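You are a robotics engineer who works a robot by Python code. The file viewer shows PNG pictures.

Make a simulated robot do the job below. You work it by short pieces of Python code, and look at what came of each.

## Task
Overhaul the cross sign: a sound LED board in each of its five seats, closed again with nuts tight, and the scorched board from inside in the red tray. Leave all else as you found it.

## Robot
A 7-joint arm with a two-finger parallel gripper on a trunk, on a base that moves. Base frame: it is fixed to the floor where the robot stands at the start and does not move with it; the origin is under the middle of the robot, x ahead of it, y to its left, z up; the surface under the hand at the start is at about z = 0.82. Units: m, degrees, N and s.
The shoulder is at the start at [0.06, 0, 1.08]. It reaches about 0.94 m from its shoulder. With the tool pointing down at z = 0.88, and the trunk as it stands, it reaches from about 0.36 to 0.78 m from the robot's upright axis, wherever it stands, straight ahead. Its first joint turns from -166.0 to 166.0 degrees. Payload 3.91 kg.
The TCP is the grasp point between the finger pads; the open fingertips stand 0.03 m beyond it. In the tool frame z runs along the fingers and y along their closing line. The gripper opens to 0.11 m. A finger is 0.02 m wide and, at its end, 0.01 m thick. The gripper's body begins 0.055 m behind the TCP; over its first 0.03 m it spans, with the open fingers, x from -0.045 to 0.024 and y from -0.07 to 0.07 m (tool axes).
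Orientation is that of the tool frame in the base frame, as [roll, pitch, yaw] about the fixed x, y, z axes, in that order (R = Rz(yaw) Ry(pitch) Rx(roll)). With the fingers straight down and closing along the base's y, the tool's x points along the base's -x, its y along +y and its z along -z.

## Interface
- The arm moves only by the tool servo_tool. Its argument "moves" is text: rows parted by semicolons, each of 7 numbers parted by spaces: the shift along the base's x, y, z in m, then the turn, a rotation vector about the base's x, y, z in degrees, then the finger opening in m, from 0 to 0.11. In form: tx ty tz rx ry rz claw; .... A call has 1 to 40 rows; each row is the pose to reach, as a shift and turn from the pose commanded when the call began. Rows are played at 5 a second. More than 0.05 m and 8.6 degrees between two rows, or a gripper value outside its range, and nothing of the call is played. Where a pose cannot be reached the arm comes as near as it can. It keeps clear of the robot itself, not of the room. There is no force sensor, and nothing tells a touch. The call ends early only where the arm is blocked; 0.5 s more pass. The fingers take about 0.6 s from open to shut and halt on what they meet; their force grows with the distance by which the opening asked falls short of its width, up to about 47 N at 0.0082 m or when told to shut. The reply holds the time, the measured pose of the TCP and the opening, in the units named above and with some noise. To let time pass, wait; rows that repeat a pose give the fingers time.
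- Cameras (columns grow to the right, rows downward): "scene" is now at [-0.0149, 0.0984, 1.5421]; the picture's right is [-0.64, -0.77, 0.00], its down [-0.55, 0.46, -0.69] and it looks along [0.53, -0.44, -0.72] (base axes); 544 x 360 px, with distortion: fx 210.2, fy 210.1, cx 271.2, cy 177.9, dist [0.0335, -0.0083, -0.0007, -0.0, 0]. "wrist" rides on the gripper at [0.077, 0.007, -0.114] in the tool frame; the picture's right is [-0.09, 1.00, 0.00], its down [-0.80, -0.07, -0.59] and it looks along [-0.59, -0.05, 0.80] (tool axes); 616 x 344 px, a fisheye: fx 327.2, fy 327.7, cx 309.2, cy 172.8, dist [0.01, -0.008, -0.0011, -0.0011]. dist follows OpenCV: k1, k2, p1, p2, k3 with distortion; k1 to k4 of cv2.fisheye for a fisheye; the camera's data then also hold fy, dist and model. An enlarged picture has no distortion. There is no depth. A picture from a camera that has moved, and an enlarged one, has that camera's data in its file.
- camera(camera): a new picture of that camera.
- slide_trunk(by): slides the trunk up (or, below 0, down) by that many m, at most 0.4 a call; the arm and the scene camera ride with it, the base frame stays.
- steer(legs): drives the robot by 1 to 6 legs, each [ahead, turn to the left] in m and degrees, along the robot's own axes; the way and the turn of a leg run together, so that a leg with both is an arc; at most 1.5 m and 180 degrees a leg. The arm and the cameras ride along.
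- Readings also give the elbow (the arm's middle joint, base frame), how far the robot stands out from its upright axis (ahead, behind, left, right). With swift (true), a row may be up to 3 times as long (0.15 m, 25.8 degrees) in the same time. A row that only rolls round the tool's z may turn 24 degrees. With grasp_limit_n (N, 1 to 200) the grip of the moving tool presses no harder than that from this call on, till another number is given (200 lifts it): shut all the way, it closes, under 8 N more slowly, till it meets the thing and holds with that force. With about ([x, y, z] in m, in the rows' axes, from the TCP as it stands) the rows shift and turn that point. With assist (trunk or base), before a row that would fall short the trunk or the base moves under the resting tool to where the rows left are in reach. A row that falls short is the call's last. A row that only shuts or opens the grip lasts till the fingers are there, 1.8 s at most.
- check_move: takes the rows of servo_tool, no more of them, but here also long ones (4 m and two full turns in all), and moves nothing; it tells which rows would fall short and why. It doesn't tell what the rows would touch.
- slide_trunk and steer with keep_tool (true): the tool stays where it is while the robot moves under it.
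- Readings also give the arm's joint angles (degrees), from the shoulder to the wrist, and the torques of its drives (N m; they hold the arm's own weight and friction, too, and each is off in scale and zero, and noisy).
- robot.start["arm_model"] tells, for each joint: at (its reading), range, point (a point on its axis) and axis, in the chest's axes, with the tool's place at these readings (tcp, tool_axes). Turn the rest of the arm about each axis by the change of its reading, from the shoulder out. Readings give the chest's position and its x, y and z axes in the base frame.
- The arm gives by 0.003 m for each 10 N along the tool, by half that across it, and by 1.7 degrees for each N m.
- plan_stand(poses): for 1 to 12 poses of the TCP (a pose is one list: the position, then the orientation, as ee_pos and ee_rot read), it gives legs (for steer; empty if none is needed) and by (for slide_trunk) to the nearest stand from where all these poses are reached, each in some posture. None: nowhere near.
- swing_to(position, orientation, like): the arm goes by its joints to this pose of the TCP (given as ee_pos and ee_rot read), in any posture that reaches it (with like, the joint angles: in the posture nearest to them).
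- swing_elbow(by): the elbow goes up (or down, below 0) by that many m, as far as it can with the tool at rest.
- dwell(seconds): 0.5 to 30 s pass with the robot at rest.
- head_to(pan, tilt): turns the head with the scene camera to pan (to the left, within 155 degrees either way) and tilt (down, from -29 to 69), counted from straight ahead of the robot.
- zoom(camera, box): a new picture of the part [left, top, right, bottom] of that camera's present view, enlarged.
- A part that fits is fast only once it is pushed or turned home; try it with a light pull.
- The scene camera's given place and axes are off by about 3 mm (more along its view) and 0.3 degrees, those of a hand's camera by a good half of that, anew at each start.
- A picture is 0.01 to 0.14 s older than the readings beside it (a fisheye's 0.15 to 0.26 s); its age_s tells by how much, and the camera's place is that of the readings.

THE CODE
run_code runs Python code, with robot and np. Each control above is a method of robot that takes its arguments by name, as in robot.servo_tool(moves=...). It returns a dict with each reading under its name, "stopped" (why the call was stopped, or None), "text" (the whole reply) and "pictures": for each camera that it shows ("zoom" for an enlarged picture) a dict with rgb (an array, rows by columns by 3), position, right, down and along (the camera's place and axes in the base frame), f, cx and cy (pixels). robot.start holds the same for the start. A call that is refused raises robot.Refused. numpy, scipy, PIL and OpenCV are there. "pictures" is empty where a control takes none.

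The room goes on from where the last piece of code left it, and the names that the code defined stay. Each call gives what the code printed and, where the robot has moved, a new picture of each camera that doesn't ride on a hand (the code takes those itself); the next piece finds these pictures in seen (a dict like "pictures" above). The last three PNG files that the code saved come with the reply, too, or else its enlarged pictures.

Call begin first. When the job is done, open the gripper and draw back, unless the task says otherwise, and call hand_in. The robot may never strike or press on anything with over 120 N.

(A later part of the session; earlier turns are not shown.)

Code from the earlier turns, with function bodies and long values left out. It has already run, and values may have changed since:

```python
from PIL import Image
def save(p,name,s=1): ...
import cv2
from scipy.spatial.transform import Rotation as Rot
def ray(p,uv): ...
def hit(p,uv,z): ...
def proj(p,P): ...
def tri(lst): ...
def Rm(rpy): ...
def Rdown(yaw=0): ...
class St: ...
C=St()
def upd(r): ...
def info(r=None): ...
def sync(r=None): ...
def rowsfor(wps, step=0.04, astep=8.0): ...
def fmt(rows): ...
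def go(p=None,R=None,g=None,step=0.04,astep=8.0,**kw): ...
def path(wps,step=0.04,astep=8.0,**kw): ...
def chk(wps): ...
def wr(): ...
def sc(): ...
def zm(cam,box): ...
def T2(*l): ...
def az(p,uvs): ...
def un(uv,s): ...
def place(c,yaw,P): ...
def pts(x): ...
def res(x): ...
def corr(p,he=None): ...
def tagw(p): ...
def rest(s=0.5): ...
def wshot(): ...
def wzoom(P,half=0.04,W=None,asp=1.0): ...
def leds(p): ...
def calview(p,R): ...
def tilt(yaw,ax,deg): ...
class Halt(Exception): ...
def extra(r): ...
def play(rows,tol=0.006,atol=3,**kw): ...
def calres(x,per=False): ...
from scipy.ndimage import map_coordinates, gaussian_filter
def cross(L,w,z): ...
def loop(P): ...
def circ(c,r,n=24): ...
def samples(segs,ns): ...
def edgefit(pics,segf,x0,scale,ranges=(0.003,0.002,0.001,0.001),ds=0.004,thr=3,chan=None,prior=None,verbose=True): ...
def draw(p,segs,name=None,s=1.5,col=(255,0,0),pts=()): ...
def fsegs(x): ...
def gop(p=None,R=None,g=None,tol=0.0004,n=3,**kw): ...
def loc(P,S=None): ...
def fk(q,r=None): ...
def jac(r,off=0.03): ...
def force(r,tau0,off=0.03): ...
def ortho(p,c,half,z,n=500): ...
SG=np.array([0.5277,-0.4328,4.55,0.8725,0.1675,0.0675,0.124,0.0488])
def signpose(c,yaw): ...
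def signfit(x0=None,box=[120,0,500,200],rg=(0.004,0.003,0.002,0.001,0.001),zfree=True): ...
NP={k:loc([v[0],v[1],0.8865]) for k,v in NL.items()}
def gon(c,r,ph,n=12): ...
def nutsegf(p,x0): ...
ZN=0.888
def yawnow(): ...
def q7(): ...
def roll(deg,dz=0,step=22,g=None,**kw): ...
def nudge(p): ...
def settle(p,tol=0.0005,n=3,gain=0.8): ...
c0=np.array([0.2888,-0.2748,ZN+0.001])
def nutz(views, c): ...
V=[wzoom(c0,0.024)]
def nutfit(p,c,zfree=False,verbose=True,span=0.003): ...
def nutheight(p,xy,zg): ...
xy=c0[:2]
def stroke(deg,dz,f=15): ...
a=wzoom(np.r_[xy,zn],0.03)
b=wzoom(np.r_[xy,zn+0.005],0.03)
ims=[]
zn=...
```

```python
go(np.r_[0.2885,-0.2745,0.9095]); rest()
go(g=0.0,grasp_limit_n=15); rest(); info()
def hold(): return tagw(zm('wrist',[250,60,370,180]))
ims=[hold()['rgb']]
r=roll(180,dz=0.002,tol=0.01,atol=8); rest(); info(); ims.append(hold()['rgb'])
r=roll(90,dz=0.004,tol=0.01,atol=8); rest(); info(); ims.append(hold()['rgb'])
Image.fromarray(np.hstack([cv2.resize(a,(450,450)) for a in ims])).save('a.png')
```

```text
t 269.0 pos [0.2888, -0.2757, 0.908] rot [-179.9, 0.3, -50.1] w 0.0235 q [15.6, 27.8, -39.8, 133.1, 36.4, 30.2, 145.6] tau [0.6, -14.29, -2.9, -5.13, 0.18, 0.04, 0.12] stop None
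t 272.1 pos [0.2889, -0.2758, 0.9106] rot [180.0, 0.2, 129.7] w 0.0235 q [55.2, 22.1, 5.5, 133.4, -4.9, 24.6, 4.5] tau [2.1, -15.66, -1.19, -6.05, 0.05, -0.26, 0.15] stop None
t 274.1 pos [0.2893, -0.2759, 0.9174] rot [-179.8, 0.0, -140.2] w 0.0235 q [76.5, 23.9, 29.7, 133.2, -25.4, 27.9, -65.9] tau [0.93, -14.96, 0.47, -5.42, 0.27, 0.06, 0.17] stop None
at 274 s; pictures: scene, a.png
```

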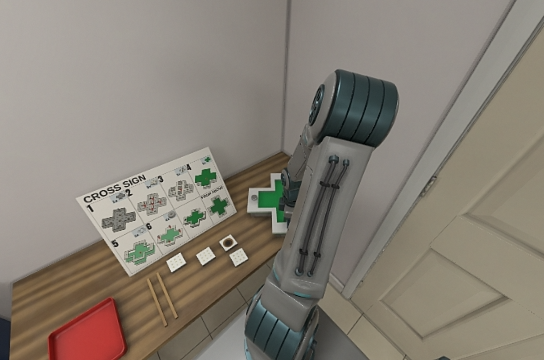

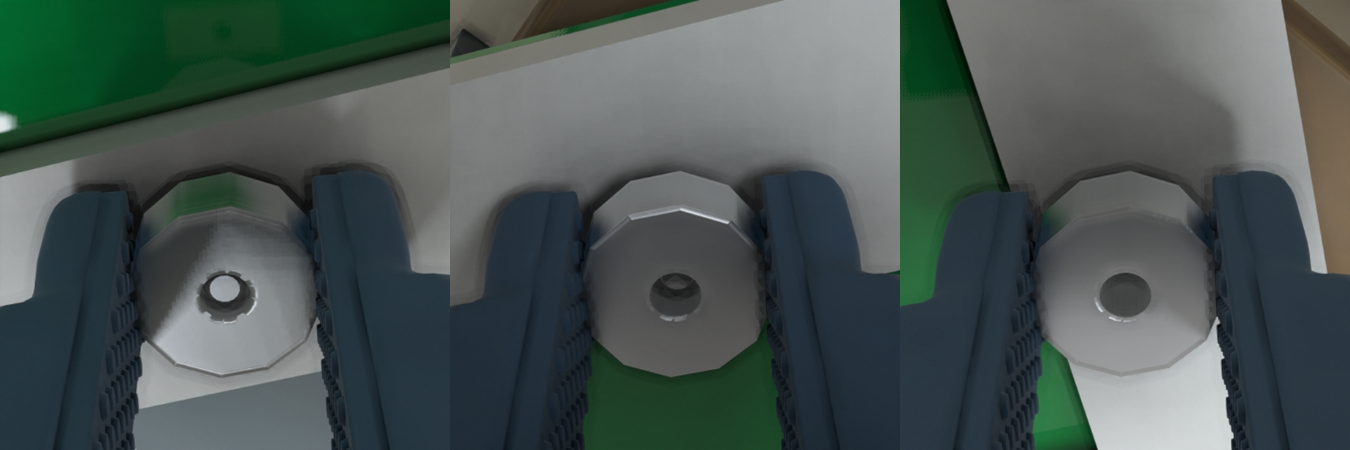

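```python
PARK={'NL':(0.345,-0.145),'NR':(0.385,-0.145),'FR':(0.425,-0.145),'FL':(0.375,0.09)}
go(C.p+[0,0,0.012],step=0.004); go(C.p+[0,0,0.03]); roll(-yawnow())
a=hold()
go(np.r_[PARK['NL'],0.95]); go(np.r_[PARK['NL'],0.865],step=0.03); rest(); info(); b=hold()
tau0=np.array(C.last['joint torques'])
for zc in np.arange(0.857,0.8475,-0.0015):
    r=go(np.r_[PARK['NL'],zc]); F=force(r,tau0); print(round(zc,4),r['ee_pos'],F[:3].round(1))
    if r['ee_pos'][2]-zc>0.003: break
c=hold()
Image.fromarray(np.hstack([cv2.resize(p['rgb'],(450,450)) for p in (a,b,c)])).save('a.png')
```

```text
t 279.1 pos [0.3454, -0.1465, 0.8637] rot [-179.8, 0.2, -179.9] w 0.0235 q [40.9, 27.7, 15.3, 140.3, -29.6, 14.6, 1.5] tau [0.48, -15.21, -0.06, -3.75, 0.24, 0.03, 0.15] stop None
0.857 [0.346, -0.1468, 0.8572] [-1.5 -0.6  2.2]
0.8555 [0.3457, -0.1464, 0.8555] [-0.5 -0.7 -0.2]
0.854 [0.3453, -0.1463, 0.854] [-0.7  0.3  1. ]
0.8525 [0.3453, -0.1468, 0.8512] [-0.1 -0.  -0. ]
0.851 [0.3452, -0.1465, 0.8512] [-0.6 -0.2 -2. ]
0.8495 [0.3452, -0.1465, 0.8512] [-0.2 -0.2 -7. ]
0.848 [0.3451, -0.1465, 0.8512] [ -0.1  -0.1 -13. ]
at 282 s; pictures: scene, a.png
```

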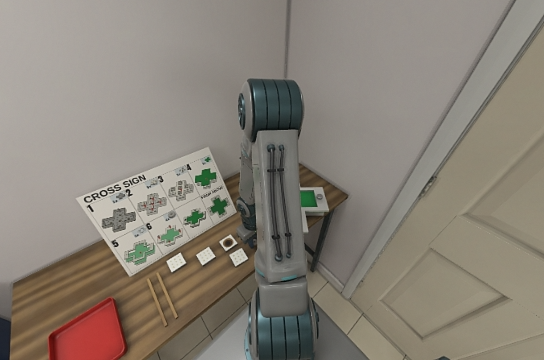

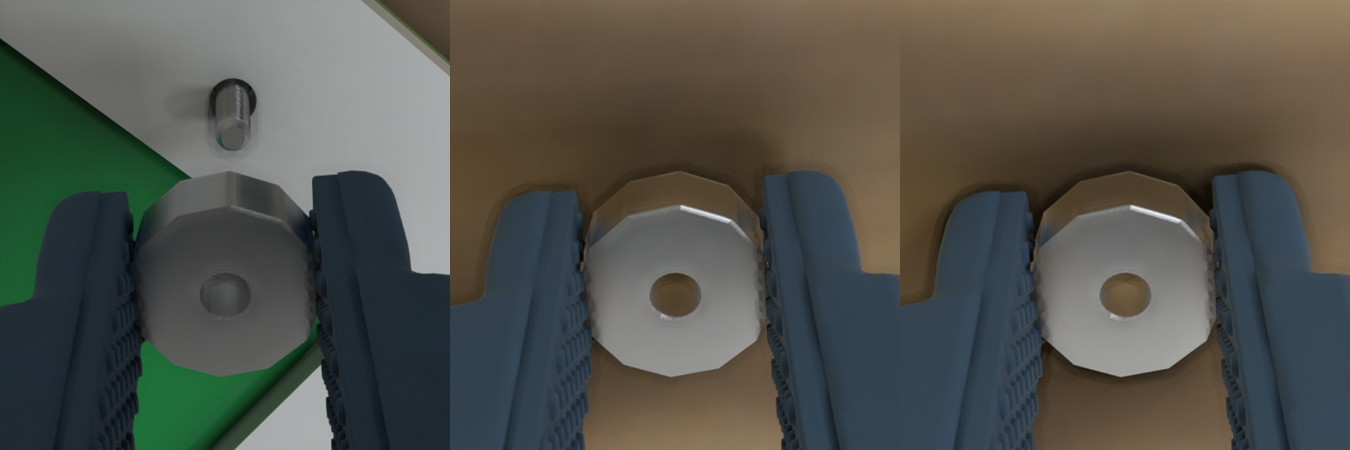

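```python
go(np.r_[PARK['NL'],0.8512]); go(g=0.04); rest(); a=hold(); go(np.r_[PARK['NL'],0.95])
def setyaw(y,ref=None):
    # ref: present unwrapped yaw
    roll(y-C.yaw); C.yaw=y
C.yaw=0.0
def unscrew(k,y0=-210,nst=3):
    n=NP[k]; go([C.p[0],C.p[1],0.96],g=0.04); go([n[0],n[1],0.96]); go([n[0],n[1],0.935]); setyaw(y0); rest()
    z=wzoom(np.r_[n[:2],ZN],0.022); x,sg=nutfit(z,[n[0],n[1],ZN]); NP[k]=x[:3].copy()
    dy=((x[3]-15-y0+15)%30)-15; setyaw(y0+dy)
    tgt=np.r_[x[:2],0.908]; go(tgt,step=0.012); rest(); print(settle(tgt,tol=0.001,n=1)); print(C.last['elbow'],C.last['joint angles'])
    ims=[draw(z,sg,s=400/616)]
    for i in range(nst):
        go(g=0.0,grasp_limit_n=30 if i==0 else 15); w=C.last['gripper_width']
        if i==0: roll(24,step=8,tol=0.01,atol=8); t=C.last['joint torques'][6]; roll(336,dz=0.001,tol=0.01,atol=8)
        else: roll(360,dz=0.001,tol=0.01,atol=8); t=None
        print(w,t,C.last['ee_pos'],C.last['elbow'],q7())
        go(g=0.04); roll(-360); rest(); ims.append(cv2.resize(hold()['rgb'],(400,400)))
    return ims
ims=unscrew('NR')
go(g=0.0,grasp_limit_n=15); roll(240,dz=0.002,tol=0.01,atol=8); roll(90,dz=0.003,tol=0.01,atol=8); C.yaw+=330; rest(); info()
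ims+= [cv2.resize(hold()['rgb'],(400,400)),cv2.resize(a['rgb'],(400,400))]
Image.fromarray(np.vstack([np.hstack(ims[:3]),np.hstack(ims[3:])])).save('a.png')
```

```text
nut [ 0.304  -0.4736  0.888  24.5844] score 3.3
[ 0.0003 -0.0004 -0.0002]
[0.2493, -0.2075, 1.3362] [44.0, 42.7, -26.1, 98.2, 24.7, 45.4, 118.5]
0.024 0.16 [0.3044, -0.4733, 0.9084] [-0.0261, -0.3645, 1.1594] -172.6
0.0239 None [0.3041, -0.4732, 0.9099] [-0.0241, -0.3615, 1.1642] -172.7
0.0235 None [0.3049, -0.4734, 0.9111] [-0.024, -0.3622, 1.1607] -172.4
t 334.2 pos [0.3055, -0.4749, 0.9132] rot [-179.7, 0.3, -50.0] w 0.0237 q [108.7, 74.9, 80.9, 97.9, -75.7, 79.2, -143.2] tau [2.47, -28.45, 8.46, -3.39, 0.15, 0.45, 0.24] stop None
at 334 s; pictures: scene, a.png
```

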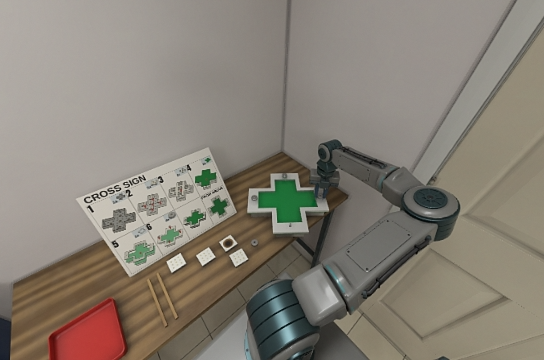

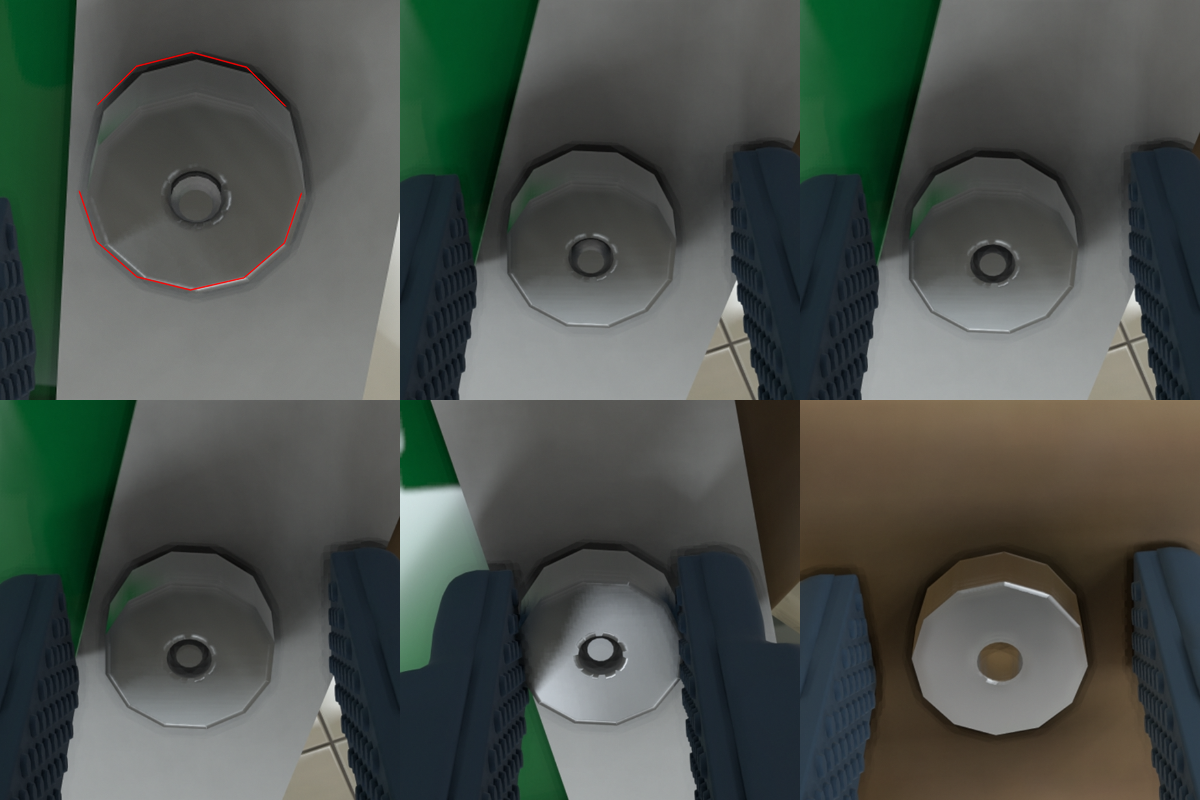

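```python
go(g=0.04); setyaw(C.yaw-360); go(np.r_[NP['NR'][:2],0.9105]); rest(); info()
go(g=0.0,grasp_limit_n=15); roll(200,dz=0.001,tol=0.01,atol=8); roll(100,dz=0.006,tol=0.01,atol=8); C.yaw+=300; rest(); info()
save(hold(),'a.png',0.6)
```

```text
t 339.8 pos [0.3061, -0.4745, 0.9113] rot [-179.5, 0.2, -50.3] w 0.0397 q [67.9, 39.7, 6.9, 98.0, -5.9, 42.9, 172.1] tau [1.2, -24.0, -0.35, -7.91, 0.24, 0.07, 0.12] stop None
t 345.9 pos [0.3038, -0.476, 0.9177] rot [-179.8, 0.2, -110.3] w 0.0233 q [104.7, 60.7, 66.1, 98.0, -61.0, 65.0, -89.3] tau [1.18, -22.71, 5.07, -5.29, 0.16, 0.05, 0.16] stop None
at 346 s; pictures: scene, a.png
```

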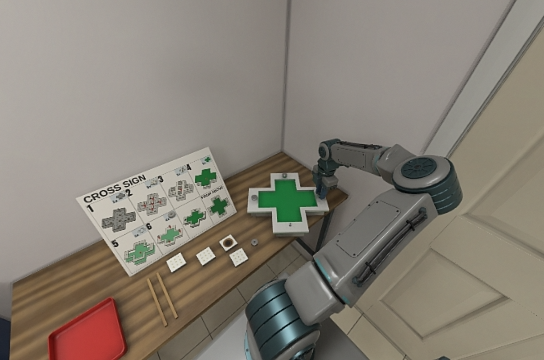

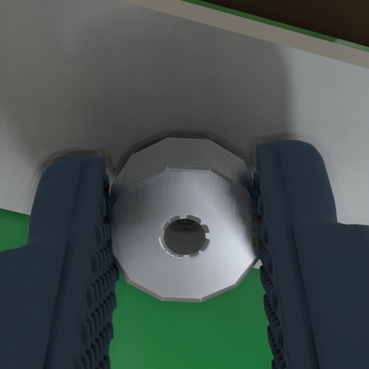

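```python
def lower_touch(xy,zc,zmin,step=0.0012,fmax=4):
    go(np.r_[xy,zc+0.008],step=0.03); r=rest(); tau0=np.array(r['joint torques']); zz=zc+0.004
    while zz>zmin:
        r=go(np.r_[xy,zz],tol=0.008); F=force(r,tau0)
        if F[2]<-fmax and r['ee_pos'][2]-zz>0.0008: break
        zz-=step
    print('touch',round(zz,4),r['ee_pos'],F[:3].round(1))
    go(np.r_[xy,min(r['ee_pos'][2],zz+0.0015)]); return r
def parknut(k):
    go(C.p+[0,0,0.012],step=0.004); go(np.r_[C.p[:2],0.96]); setyaw(0); a=hold()
    go(np.r_[PARK[k],0.96]); lower_touch(PARK[k],0.853,0.847); go(g=0.04); rest(); b=hold(); go(np.r_[PARK[k],0.96])
    return [cv2.resize(p['rgb'],(400,400)) for p in (a,b)]
def unscrew(k,y0=-190,nst=5):
    n=NP[k]; go([C.p[0],C.p[1],0.96],g=0.04); go([n[0],n[1],0.96]); go([n[0],n[1],0.935]); setyaw(y0); rest()
    z=wzoom(np.r_[n[:2],ZN],0.022); x,sg=nutfit(z,[n[0],n[1],ZN]); NP[k]=x[:3].copy()
    dy=((x[3]-15-y0+15)%30)-15; setyaw(y0+dy)
    tgt=np.r_[x[:2],0.908]; go(tgt,step=0.012); rest(); print(settle(tgt,tol=0.001,n=1)); print(C.last['elbow'],C.last['joint angles'])
    ims=[draw(z,sg,s=400/616)]
    for i in range(nst):
        go(g=0.0,grasp_limit_n=30 if i==0 else 15); w=C.last['gripper_width']
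        if i==0: roll(24,step=8,tol=0.01,atol=8); t=C.last['joint torques'][6]; roll(276,dz=0.0007,tol=0.01,atol=8)
        else: roll(300,dz=0.0007,tol=0.01,atol=8); t=None
        print(w,t,C.last['ee_pos'],C.last['elbow'],q7())
        go(g=0.04); roll(-300); rest()
    ims.append(cv2.resize(hold()['rgb'],(400,400)))
    go(g=0.0,grasp_limit_n=15); roll(150,dz=0.0008,tol=0.01,atol=8); roll(100,dz=0.006,tol=0.01,atol=8); C.yaw+=250; rest(); info()
    ims.append(cv2.resize(hold()['rgb'],(400,400)))
    return ims
ims=parknut('NR')+unscrew('FR')
Image.fromarray(np.hstack([cv2.resize(a,(300,300)) for a in ims])).save('a.png')
```

```text
touch 0.851 [0.3861, -0.146, 0.8543] [  1.    0.6 -10. ]
nut [ 0.502  -0.4593  0.888  26.0252] score 3.8
[-0.0008 -0.0012 -0.0001]
[0.2642, -0.258, 1.2744] [52.9, 53.8, 12.0, 70.6, -11.1, 57.1, 159.2]
0.0238 0.02 [0.5021, -0.458, 0.9085] [0.1773, -0.3442, 1.1892] -115.1
0.0249 None [0.5025, -0.4597, 0.9111] [0.1772, -0.3476, 1.1928] -115.5
0.0251 None [0.5024, -0.4583, 0.911] [0.1781, -0.348, 1.1875] -115.0
0.0241 None [0.5014, -0.4598, 0.9108] [0.175, -0.3457, 1.1866] -115.2
0.0253 None [0.5007, -0.4586, 0.9121] [0.1739, -0.3504, 1.189] -114.7
t 424.7 pos [0.501, -0.4589, 0.9187] rot [-179.8, 0.3, -128.8] w 0.0253 q [75.5, 67.1, 60.7, 71.1, -57.2, 72.2, -66.8] tau [1.3, -27.97, 4.59, -5.51, 0.2, 0.15, 0.18] stop None
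at 425 s; pictures: scene, a.png
```

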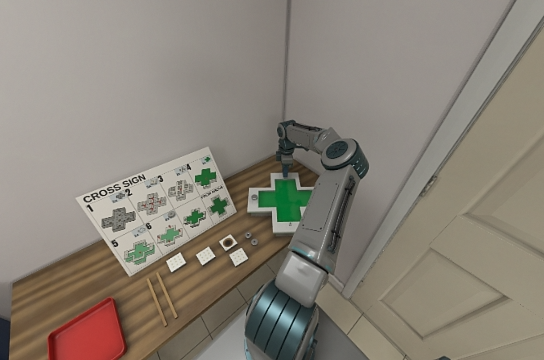

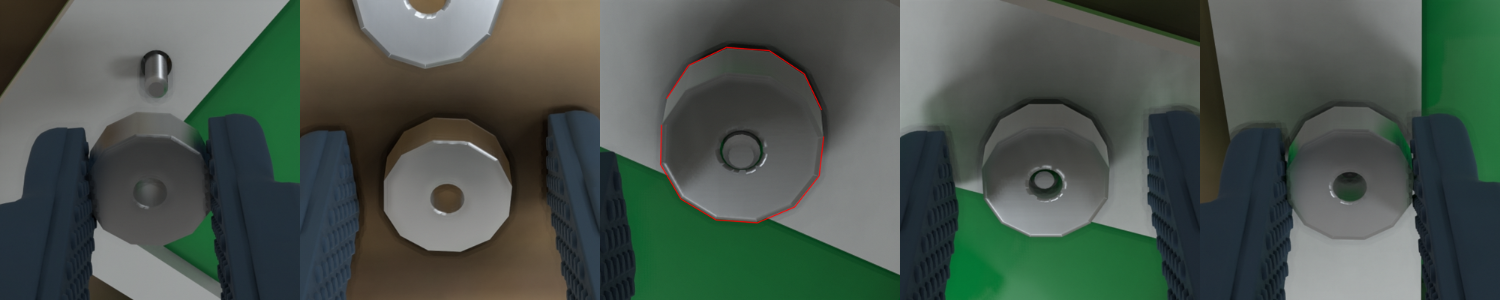

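```python
def parknut(k):
    go(C.p+[0,0,0.012],step=0.004); go(np.r_[C.p[:2],0.96]); setyaw(0); a=hold()
    go(np.r_[PARK[k],0.96]); lower_touch(PARK[k],0.856,0.847); go(g=0.04); rest(); b=hold(); go(np.r_[PARK[k],0.96])
    return [cv2.resize(p['rgb'],(400,400)) for p in (a,b)]
ims=parknut('FR')+unscrew('FL',y0=-175)
Image.fromarray(np.hstack([cv2.resize(a,(300,300)) for a in ims])).save('a.png')
```

```text
touch 0.8528 [0.4259, -0.1457, 0.8542] [ 1.1  0.6 -7.9]
nut [ 0.4869 -0.2621  0.888  25.3782] score 3.2
[-0.0014 -0.001   0.    ]
[0.2553, -0.1763, 1.3611] [44.8, 37.5, 17.1, 105.4, -16.2, 39.8, 151.1]
0.025 0.0 [0.4858, -0.2623, 0.9081] [0.1586, -0.3377, 1.2279] -111.9
0.0243 None [0.487, -0.2615, 0.9096] [0.1586, -0.3379, 1.2243] -111.9
0.0252 None [0.4867, -0.2613, 0.9103] [0.1618, -0.3402, 1.2229] -111.8
0.0255 None [0.4872, -0.2619, 0.9105] [0.1597, -0.3372, 1.2193] -111.4
0.0246 None [0.4863, -0.2616, 0.9121] [0.1579, -0.3414, 1.2185] -111.6
t 502.0 pos [0.4855, -0.262, 0.9176] rot [-179.7, 0.2, -99.4] w 0.0248 q [78.3, 61.0, 70.4, 105.8, -64.9, 65.1, -63.8] tau [1.15, -21.97, 4.76, -4.44, 0.17, 0.2, 0.2] stop None
at 502 s; pictures: scene, a.png
```

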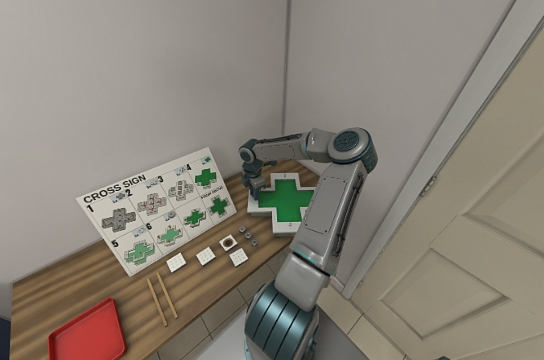

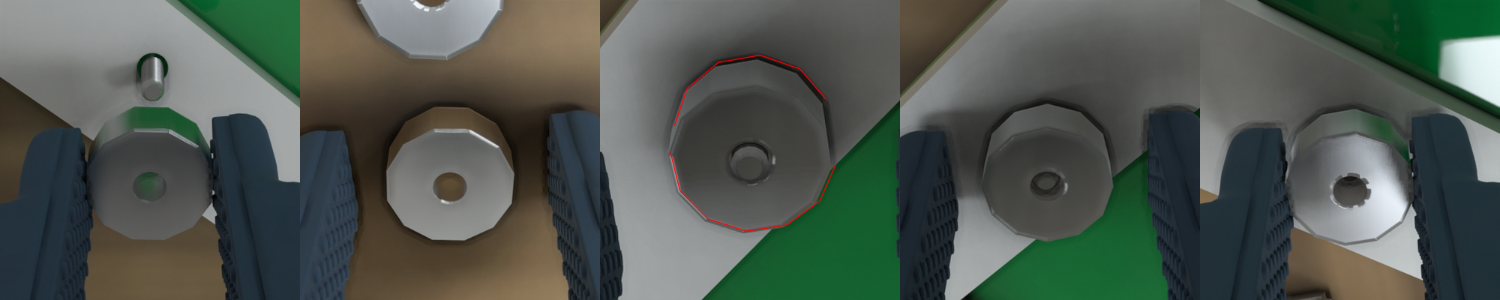

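```python
ims=parknut('FL')
go([0.37,-0.1,1.05],g=0.11); go([0.335,-0.37,1.10]); rest()
z,X=signfit(); SG[:3]=X[:3]
draw(z,fsegs(X),'a.png',1.3); Image.fromarray(np.hstack([cv2.resize(a,(300,300)) for a in ims])).save('b.png')
```

```text
touch 0.8516 [0.3763, 0.0887, 0.8526] [  0.1   1.5 -11.3]
fit [  0.3953  -0.3676 -40.7687   0.8711   0.1675   0.0675   0.124    0.0488] n 545 med mm 0.12
at 521 s; pictures: scene, a.png, b.png
```

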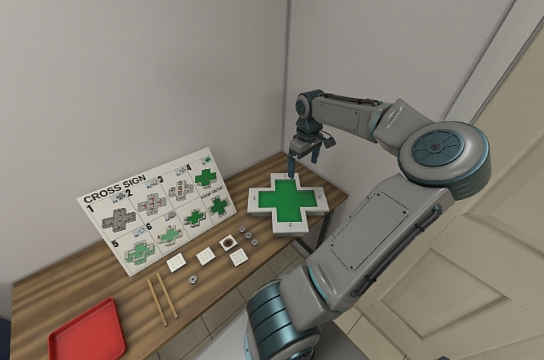

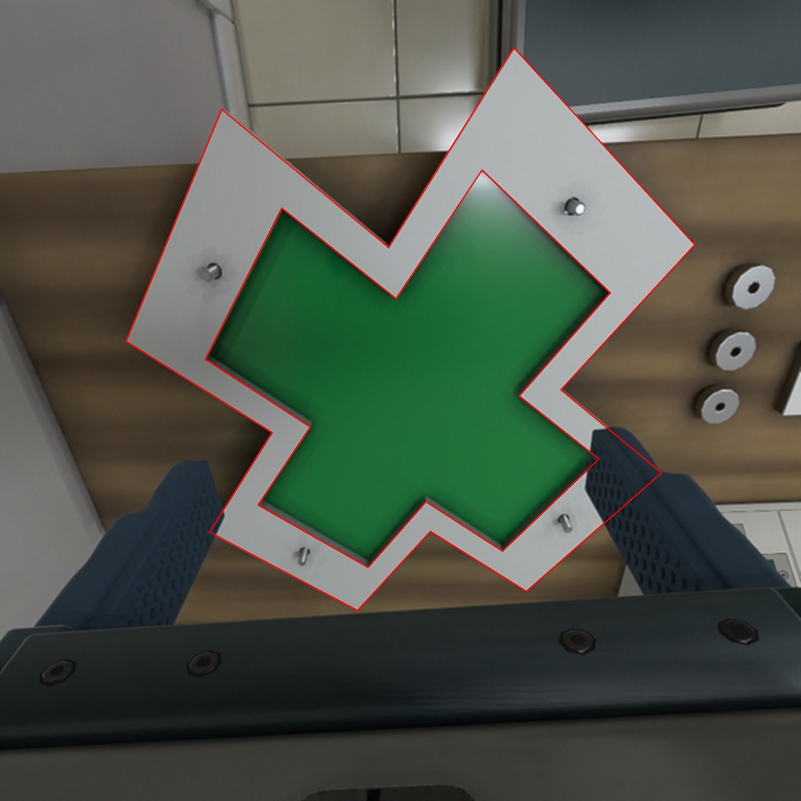

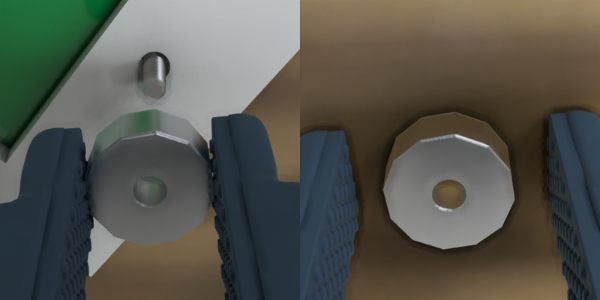

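```python
robot.head_to(pan=-150,tilt=55); SB=sc(); 
im=cv2.resize(SB['rgb'],None,fx=2,fy=2,interpolation=cv2.INTER_CUBIC)
for x in np.arange(-1.2,-0.19,0.2):
    Q=np.c_[np.full(30,x),np.linspace(-0.7,0.4,30),np.zeros(30)]; uv=proj(SB,Q)*2
    cv2.polylines(im,[uv.astype(np.int32)],False,(255,0,0),1); cv2.putText(im,'%.1f'%x,tuple(int(a) for a in uv[-3]),0,0.5,(255,0,0),1)
for y in (-0.6,-0.26,0.26):
    Q=np.c_[np.linspace(-1.2,-0.2,30),np.full(30,y),np.zeros(30)]; uv=proj(SB,Q)*2; cv2.polylines(im,[uv.astype(np.int32)],False,(0,0,255),1)
Image.fromarray(im).save('a.png'); robot.head_to(pan=-35,tilt=42);
```

```text
at 525 s; pictures: scene, a.png
```

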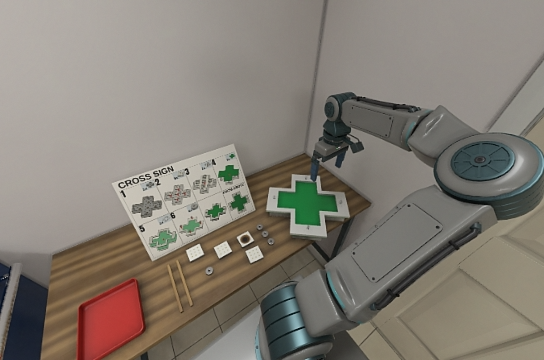

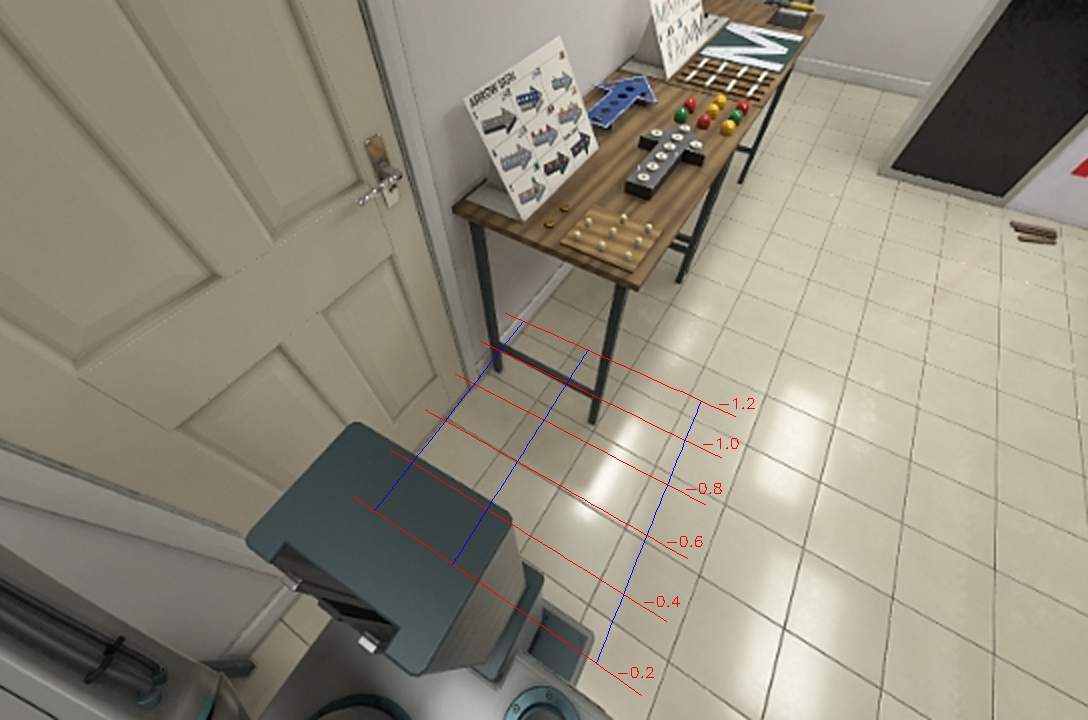

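```python
go([0.40,-0.30,1.10]); 
r=upd(robot.steer(legs=[[-0.35,0]])); print(r['text']); rest(); sync(); C.R=Rdown(C.last['robot x, y, heading'][2])
def Rh(yaw,pitch=0,roll_=0):
    # level hand: z along yaw, y up, camera on the left; pitch>0 lifts the fingertips
    return Rot.from_euler('z',yaw,degrees=True)*Rot.from_euler('y',-pitch,degrees=True)*Rot.from_euler('x',roll_,degrees=True)*Rot.from_matrix(np.array([[0,1,0],[0,0,1],[1,0,0.]]).T)
chk([(np.array(p),R,0.04) for p,R in [([0.15,-0.36,1.0],Rh(0)),([0.20,-0.38,0.868],Rh(4)),([0.296,-0.375,0.868],Rh(4)),([0.29,-0.375,0.95],Rh(4)),([0.22,-0.2,0.95],Rh(0)),([0.22,0.0,0.95],Rh(0)),([0.22,0.37,0.95],Rh(0)),([0.28,0.37,0.85],Rh(0))]])
```

```text
time: 528.6
ee_pos: [0.0573, -0.3023, 1.099]
ee_rot: [-179.7, 0.3, -179.7]
gripper_width: 0.1099
joint angles: [99.6, 42.0, 85.7, 104.9, -43.8, 75.9, -2.8]
joint torques: [1.42, -15.68, 4.22, -7.15, 0.23, -0.01, 0.12]
elbow: [-0.2865, -0.2607, 1.3568]
trunk travel left (down, up): [-0.525, 0.085]
robot x, y, heading: [-0.342, -0.002, -0.1]
stands out: [0.445, 0.25, 0.258, 0.372]
chest position: [-0.3416, -0.0016, 1.0801]
chest axes: [[1.0, -0.0001, 0.0002], [0.0001, 1.0, 0.0001], [-0.0002, -0.0001, 1.0]]
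head pan, tilt: [-35.1, 42.0]
every row is in reach
at 529 s; pictures: scene
```

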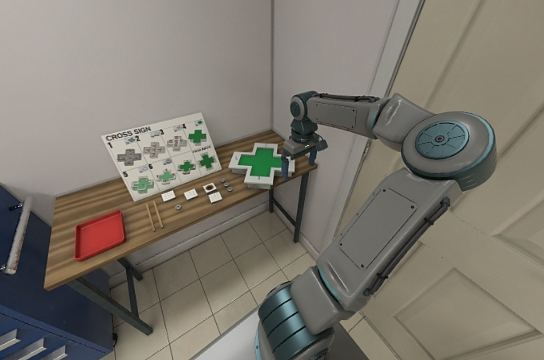

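```python
go([0.15,-0.36,1.0],Rh(4.2),g=0.035); rest(); info(); print(C.last['elbow'])
go([0.17,-0.384,0.868]); rest(); info(); print(C.last['elbow'])
robot.head_to(pan=-33,tilt=40)
def szoom(P,half=0.2):
    S=sc(); u,v=proj(S,P); h=half/np.linalg.norm(np.array(P)-S['position'])*210
    return zm('scene',[u-h,v-h*0.66,u+h,v+h*0.66])
zs=szoom([0.36,-0.37,0.86],0.25)
XS=edgefit([zs],fsegs,SG,[.003,.003,1,0,0,0,0,0],ranges=(0.008,0.005,0.003,0.002,0.0015))
draw(zs,fsegs(XS),'a.png',2)
W=wshot(); draw(W,fsegs(SG),'b.png',2);
```

```text
t 533.1 pos [0.1501, -0.3613, 1.0005] rot [90.4, 0.0, 94.2] w 0.0501 q [115.0, 100.1, 84.6, 117.1, -22.3, 1.4, 10.7] tau [1.61, -18.77, 6.97, 3.02, 0.27, -0.14, 0.17] stop None
[-0.4053, -0.356, 1.0102]
t 535.7 pos [0.1715, -0.3833, 0.8664] rot [90.3, 0.1, 94.2] w 0.0351 q [112.9, 118.0, 81.2, 103.2, -23.7, 11.3, -5.9] tau [1.1, -18.29, 6.31, 6.83, 0.41, 0.2, 0.18] stop None
[-0.3773, -0.3203, 0.8973]
fit [  0.4018  -0.37   -40.5019   0.8725   0.1675   0.0675   0.124    0.0488] n 573 med mm 0.28
at 537 s; pictures: scene, a.png, b.png
```

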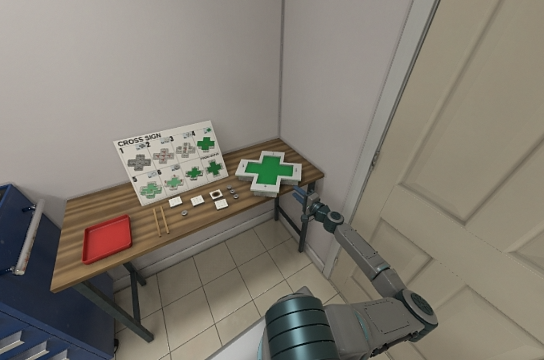

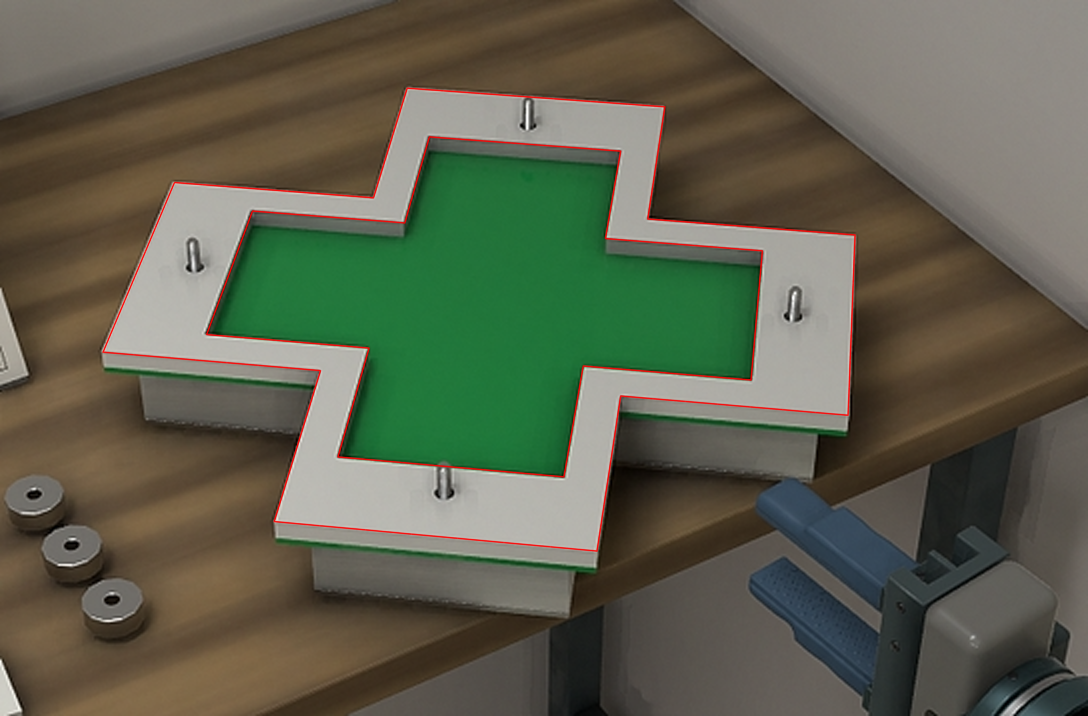

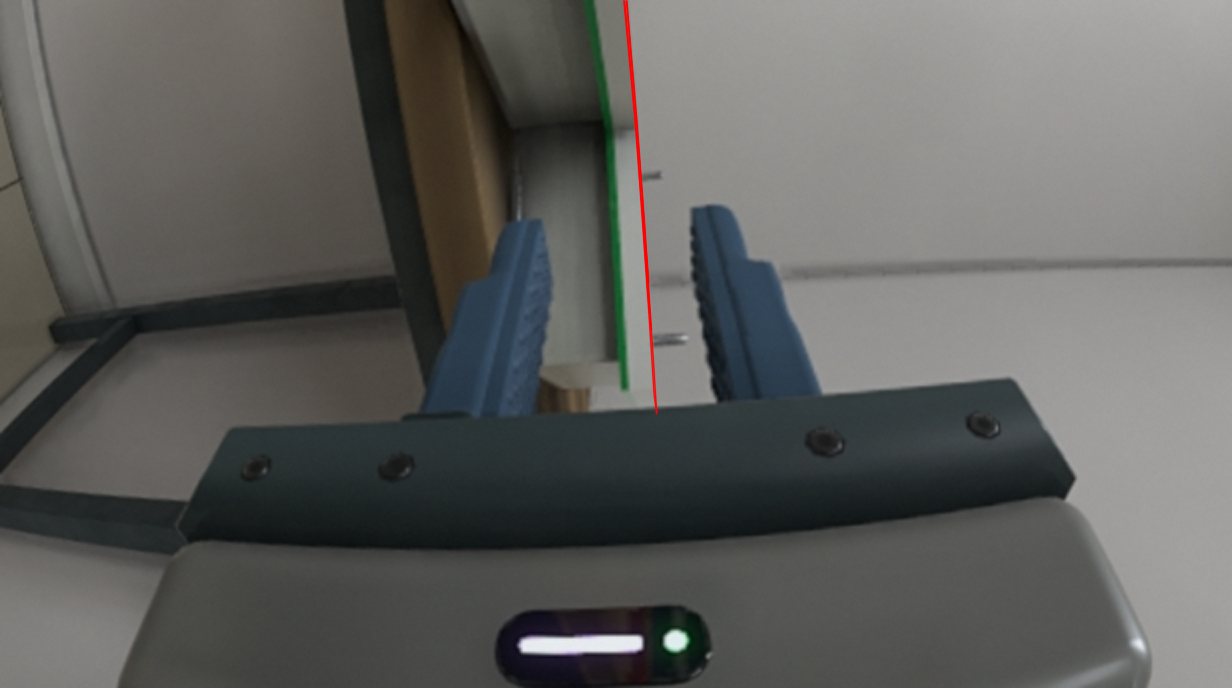

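```python
r=upd(robot.swing_elbow(by=0.25)); print(extra(r),r['elbow'],r['joint angles'])
r=upd(robot.slide_trunk(by=-0.12,keep_tool=True)); print(extra(r),r['elbow'],r['joint angles'],r['chest position']); rest(); info()
sync(); C.R=Rh(4.2)
TH=SG[2]+45; DIR=np.array([np.cos(np.radians(TH)),np.sin(np.radians(TH)),0]); LAT=np.array([-DIR[1],DIR[0],0])
CEN=np.array([0.3953,-0.3676,0])
def pp(d,z,l=0): return CEN-DIR*(d+0.03)+LAT*l+[0,0,z]   # fingertips d before the centre
go(pp(0.125,0.867),Rh(TH),g=0.027,step=0.02); rest(); info(); print(C.last['elbow'],np.array(C.last['ee_pos'])-C.p)
robot.head_to(pan=-33,tilt=35)
zs=szoom([0.30,-0.375,0.86],0.12); save(zs,'a.png',1.6)
z=tagw(zm('wrist',[230,30,390,200])); save(z,'b.png',1)
```

```text
[] [-0.2746, -0.3777, 1.1275] [92.8, 79.4, 43.4, 102.8, 92.5, 47.3, -90.7]
[] [-0.2956, -0.3584, 1.1052] [96.7, 65.5, 50.5, 110.6, 97.3, 43.4, -84.7] [-0.3417, -0.0014, 0.9671]
t 542.4 pos [0.1716, -0.3837, 0.8685] rot [90.3, 0.1, 94.2] w 0.0351 q [96.7, 65.5, 50.5, 110.5, 97.3, 43.4, -84.8] tau [1.02, -21.61, 4.63, -2.56, 0.29, 1.42, 0.14] stop None
t 544.2 pos [0.2392, -0.3785, 0.8667] rot [90.4, 0.2, 94.3] w 0.0319 q [88.3, 68.1, 51.8, 103.1, 102.1, 39.8, -86.0] tau [0.52, -23.12, 5.28, -3.89, 0.23, 1.37, 0.21] stop None
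[-0.2396, -0.364, 1.0851] [-0.0015  0.0005 -0.0003]
at 545 s; pictures: scene, a.png, b.png
```

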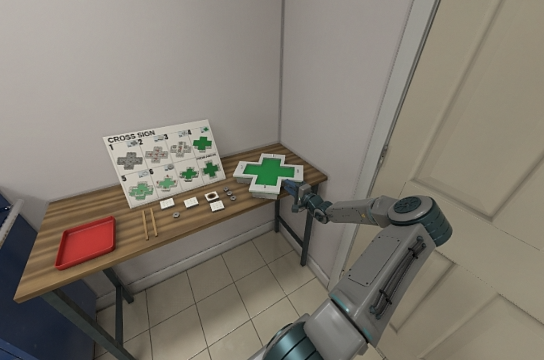

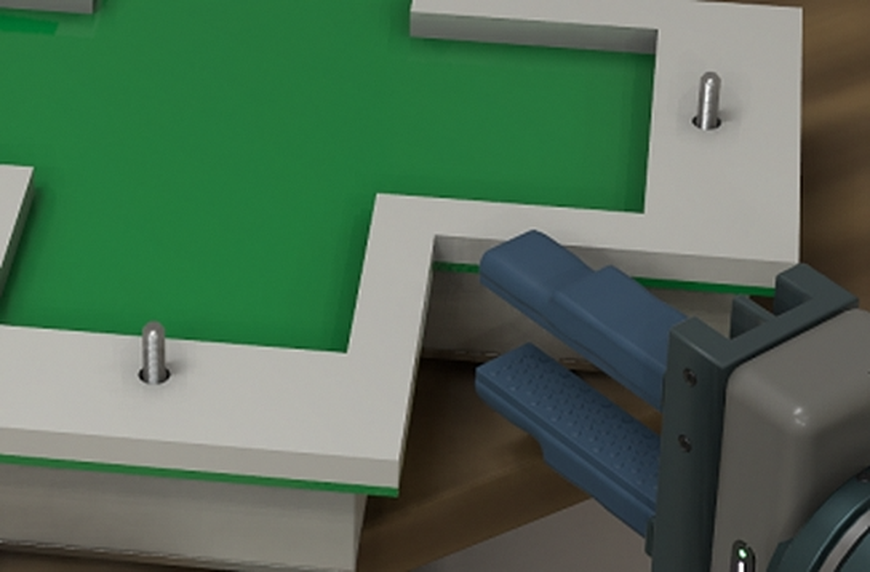

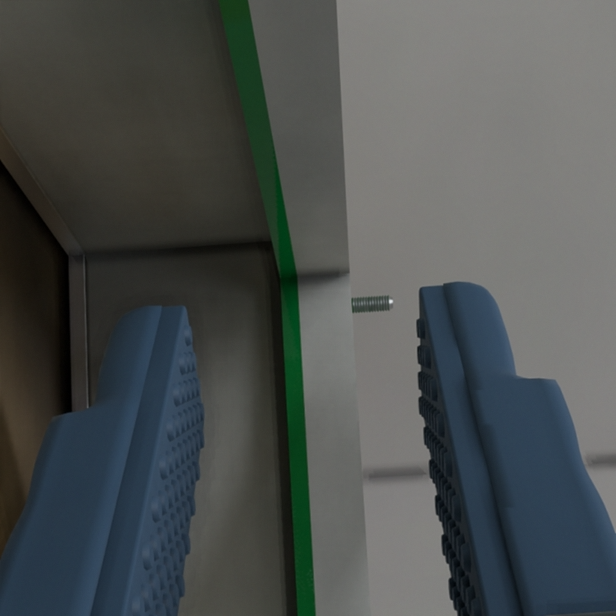

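```python
go(pp(0.10,0.867),g=0.027,step=0.008,grasp_limit_n=200); r=rest(); info(); tau0=np.array(r['joint torques'])
for d in np.arange(0.094,0.0835,-0.0015):
    r=go(pp(d,0.867),tol=0.008); m=np.array(r['ee_pos'])-CEN; F=force(r,tau0)
    print(round(d,4),round(-m@DIR-0.03,4),round(m@LAT,4),m[2],F[:3].round(1))
    if F[0]>4.5: break
zs=szoom([0.31,-0.375,0.86],0.12); save(zs,'a.png',1.6)
z=tagw(zm('wrist',[230,30,390,200])); save(z,'b.png',1)
```

```text
t 546.9 pos [0.265, -0.3775, 0.8655] rot [90.4, 0.2, 94.3] w 0.0275 q [85.0, 69.1, 51.9, 99.7, 103.3, 38.8, -85.8] tau [0.96, -24.28, 5.45, -3.32, 0.23, 1.37, 0.17] stop None
0.094 0.0957 0.0005 0.8667 [-0.5  0.1  0.1]
0.0925 0.0931 0.0016 0.8672 [ 0.9 -0.4 -0.5]
0.091 0.0919 0.0025 0.8669 [ 1.2 -0.7 -0.7]
0.0895 0.0907 0.0009 0.8662 [ 0.9 -0.7 -0.5]
0.088 0.0896 -0.0007 0.8664 [ 0.6 -0.5 -0.5]
0.0865 0.0884 -0.0003 0.8671 [ 2.3 -0.7 -0.6]
0.085 0.088 -0.0009 0.8667 [ 5.2  0.7 -0.8]
at 551 s; pictures: scene, a.png, b.png
```

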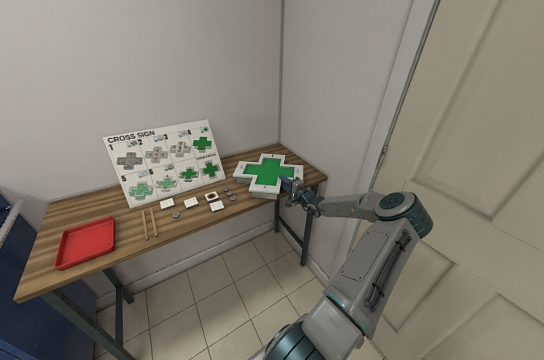

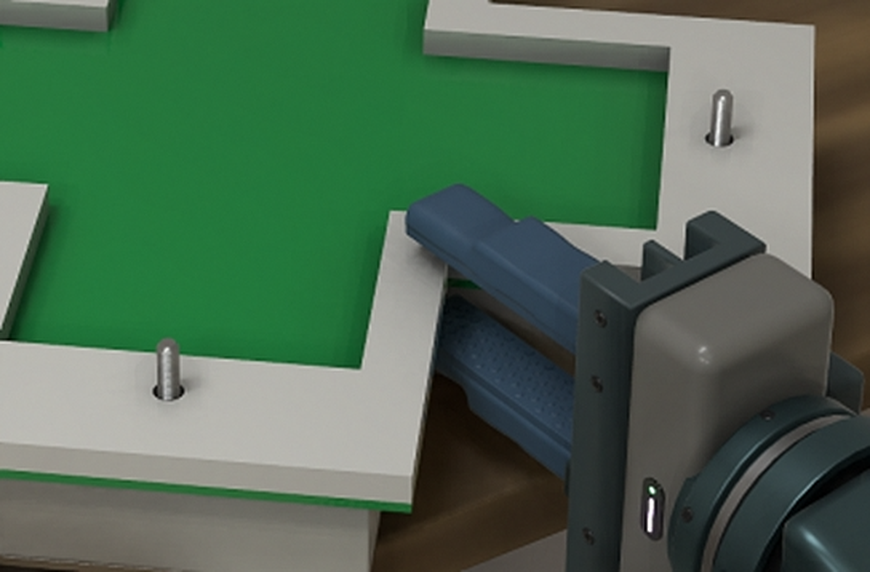

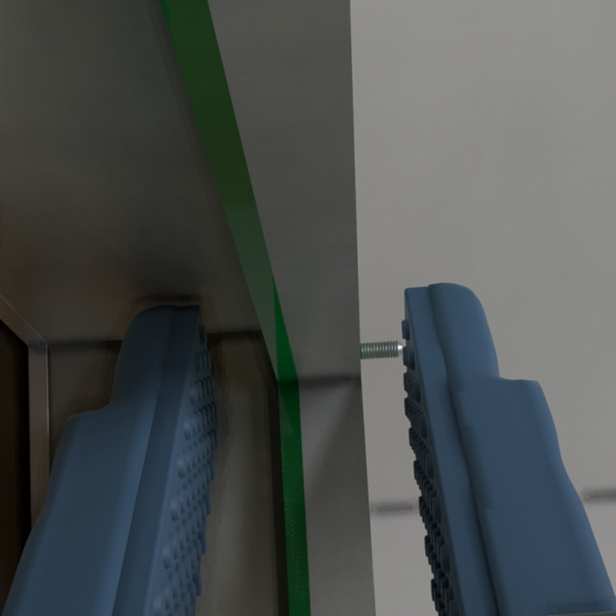

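```python
go(pp(0.0885,0.8688)); rest(); info()
go(g=0.0,grasp_limit_n=200); rest(); info(); GR0=(np.array(C.last['ee_pos']),Rm(C.last['ee_rot'])); tauG=np.array(C.last['joint torques'])
def side(): return tagw(zm('wrist',[270,30,380,200]))
s0=side(); zs0=szoom([0.38,-0.37,0.86],0.23)
go(C.p+[0,0,0.007],step=0.002); rest(); info(); print(force(C.last,tauG).round(2))
s1=side(); zs1=szoom([0.38,-0.37,0.86],0.23)
save(zs1,'a.png',2); Image.fromarray(np.hstack([s0['rgb'],s1['rgb']])).save('b.png')
```

```text
t 551.9 pos [0.2765, -0.3759, 0.8675] rot [90.3, 0.3, 94.3] w 0.0275 q [83.9, 69.7, 52.6, 98.3, 103.5, 37.6, -85.7] tau [1.06, -23.74, 5.63, -3.98, 0.27, 1.48, 0.16] stop None
t 557.7 pos [0.2751, -0.3756, 0.8687] rot [90.2, 0.1, 94.2] w 0.0118 q [84.0, 69.7, 52.7, 98.5, 104.1, 37.7, -86.1] tau [1.0, -24.88, 5.84, -3.73, 0.19, 1.61, 0.06] stop None
t 559.8 pos [0.2753, -0.3761, 0.8756] rot [91.2, 0.2, 94.0] w 0.0118 q [84.1, 68.3, 52.9, 99.1, 104.8, 36.7, -85.7] tau [1.03, -26.06, 6.98, -4.89, 0.28, 2.99, 0.06] stop None
[-1.15 -0.15  3.97  0.03 -0.37 -0.  ]
at 560 s; pictures: scene, a.png, b.png
```

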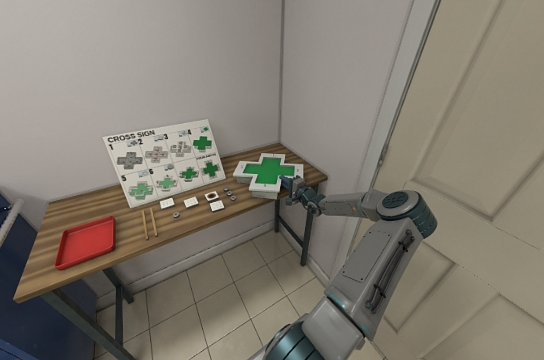

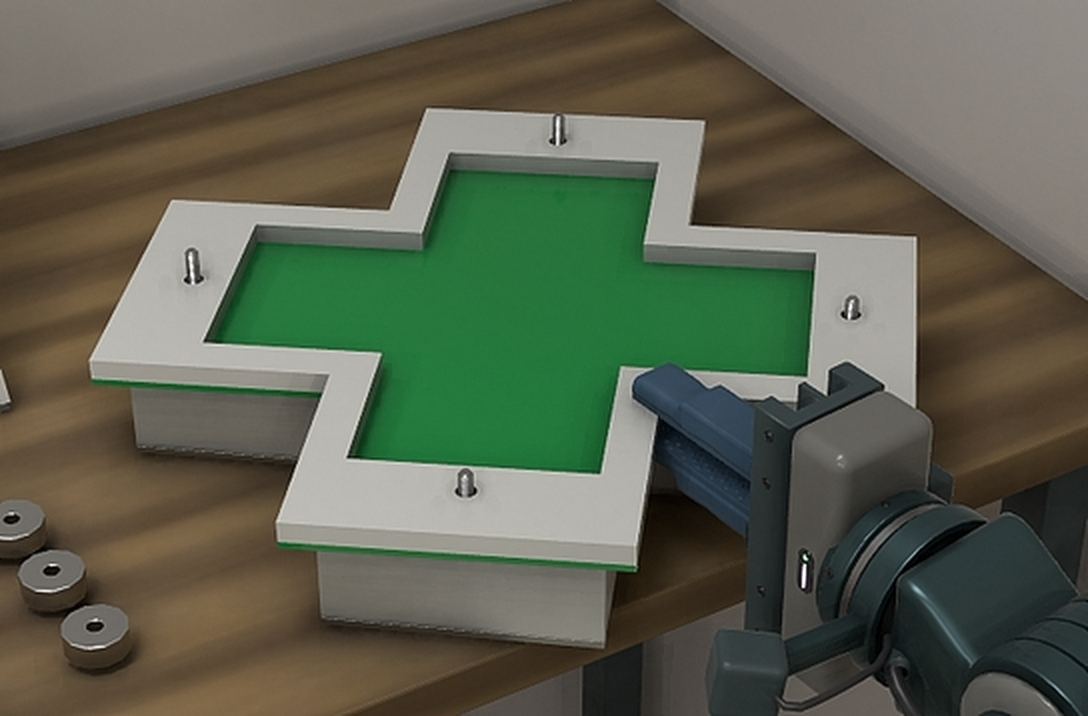

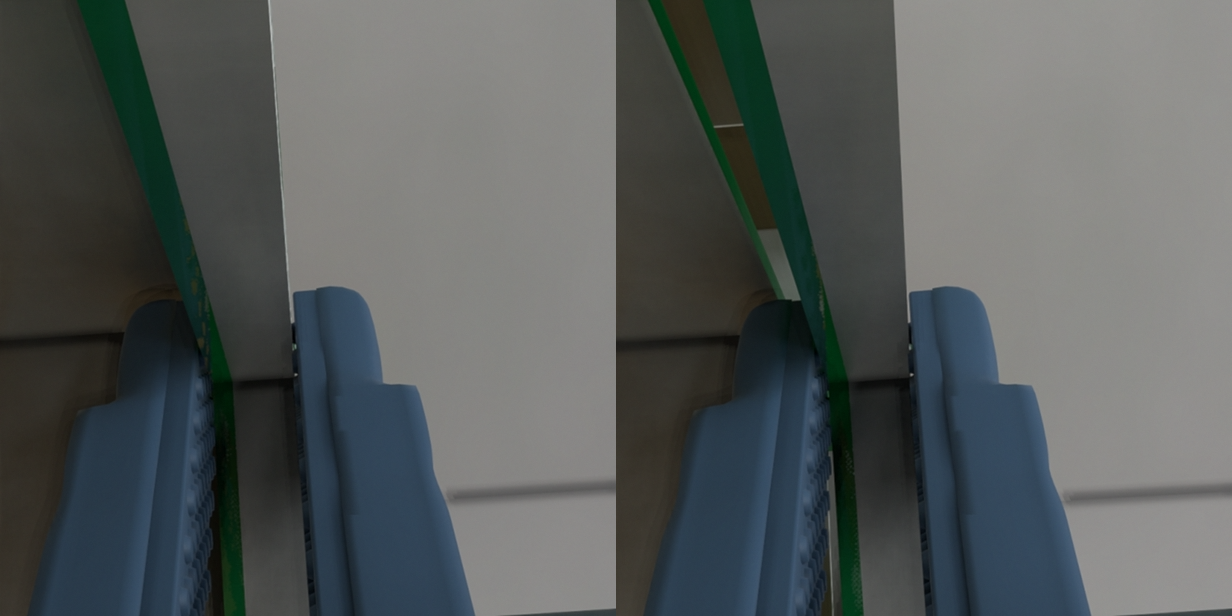

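```python
DIM=SG[4:8].copy()
def covR(x): return Rot.from_euler('z',TH,degrees=True)*Rot.from_euler('yx',[-x[4],x[5]],degrees=True)*Rot.from_euler('z',x[2]-TH,degrees=True)
def covP(x,P): return covR(x).apply(np.array(P,float))+[x[0],x[1],x[3]]
def csegs(x):   # x: cx,cy,yaw,ztop,pitch(far end up),roll(left up)
    return loop(covP(x,cross(DIM[0],DIM[1],0)))+loop(covP(x,cross(DIM[2],DIM[3],0)))
gray=lambda a:a
def covfit(z,x0,sc_=(.003,.003,1,.003,1,1),rg=(0.005,0.003,0.002,0.0015,0.0015),verbose=True):
    return edgefit([z],csegs,x0,sc_,ranges=rg,verbose=verbose)
R0=covfit(zs0,[0.4018,-0.37,-40.6,0.8725,0,0],(.003,.003,1,0,0,0))
R0b=covfit(zs0,R0)
R1=covfit(zs1,R0+[0,0,0,0.004,-1,0])
go(C.p+[0,0,0.002],Rh(TH,1.3),step=0.002,astep=0.4); rest(); info(); print(force(C.last,tauG).round(2))
zs2=szoom([0.38,-0.37,0.86],0.23); R2=covfit(zs2,R0+[0,0,0,0.008,0,0])
draw(zs2,csegs(R2),'a.png',2);
```

```text
fit [  0.4023  -0.3709 -40.3338   0.8725   0.       0.    ] n 556 med mm 0.30
fit [  0.3986  -0.3685 -40.2698   0.8754   0.081    0.0949] n 562 med mm 0.15
fit [  0.3994  -0.3686 -40.3143   0.879   -1.3984  -0.0833] n 562 med mm 0.15
t 563.9 pos [0.2754, -0.3754, 0.8767] rot [90.3, 0.2, 94.0] w 0.0118 q [84.2, 68.6, 53.1, 99.0, 104.7, 37.4, -86.0] tau [1.05, -26.47, 7.54, -5.2, 0.32, 3.08, 0.17] stop None
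[-0.9  -0.3   4.81  0.12 -0.27  0.06]
fit [  0.3988  -0.3682 -40.3465   0.8823  -1.078   -0.257 ] n 562 med mm 0.15
at 564 s; pictures: scene, a.png
```

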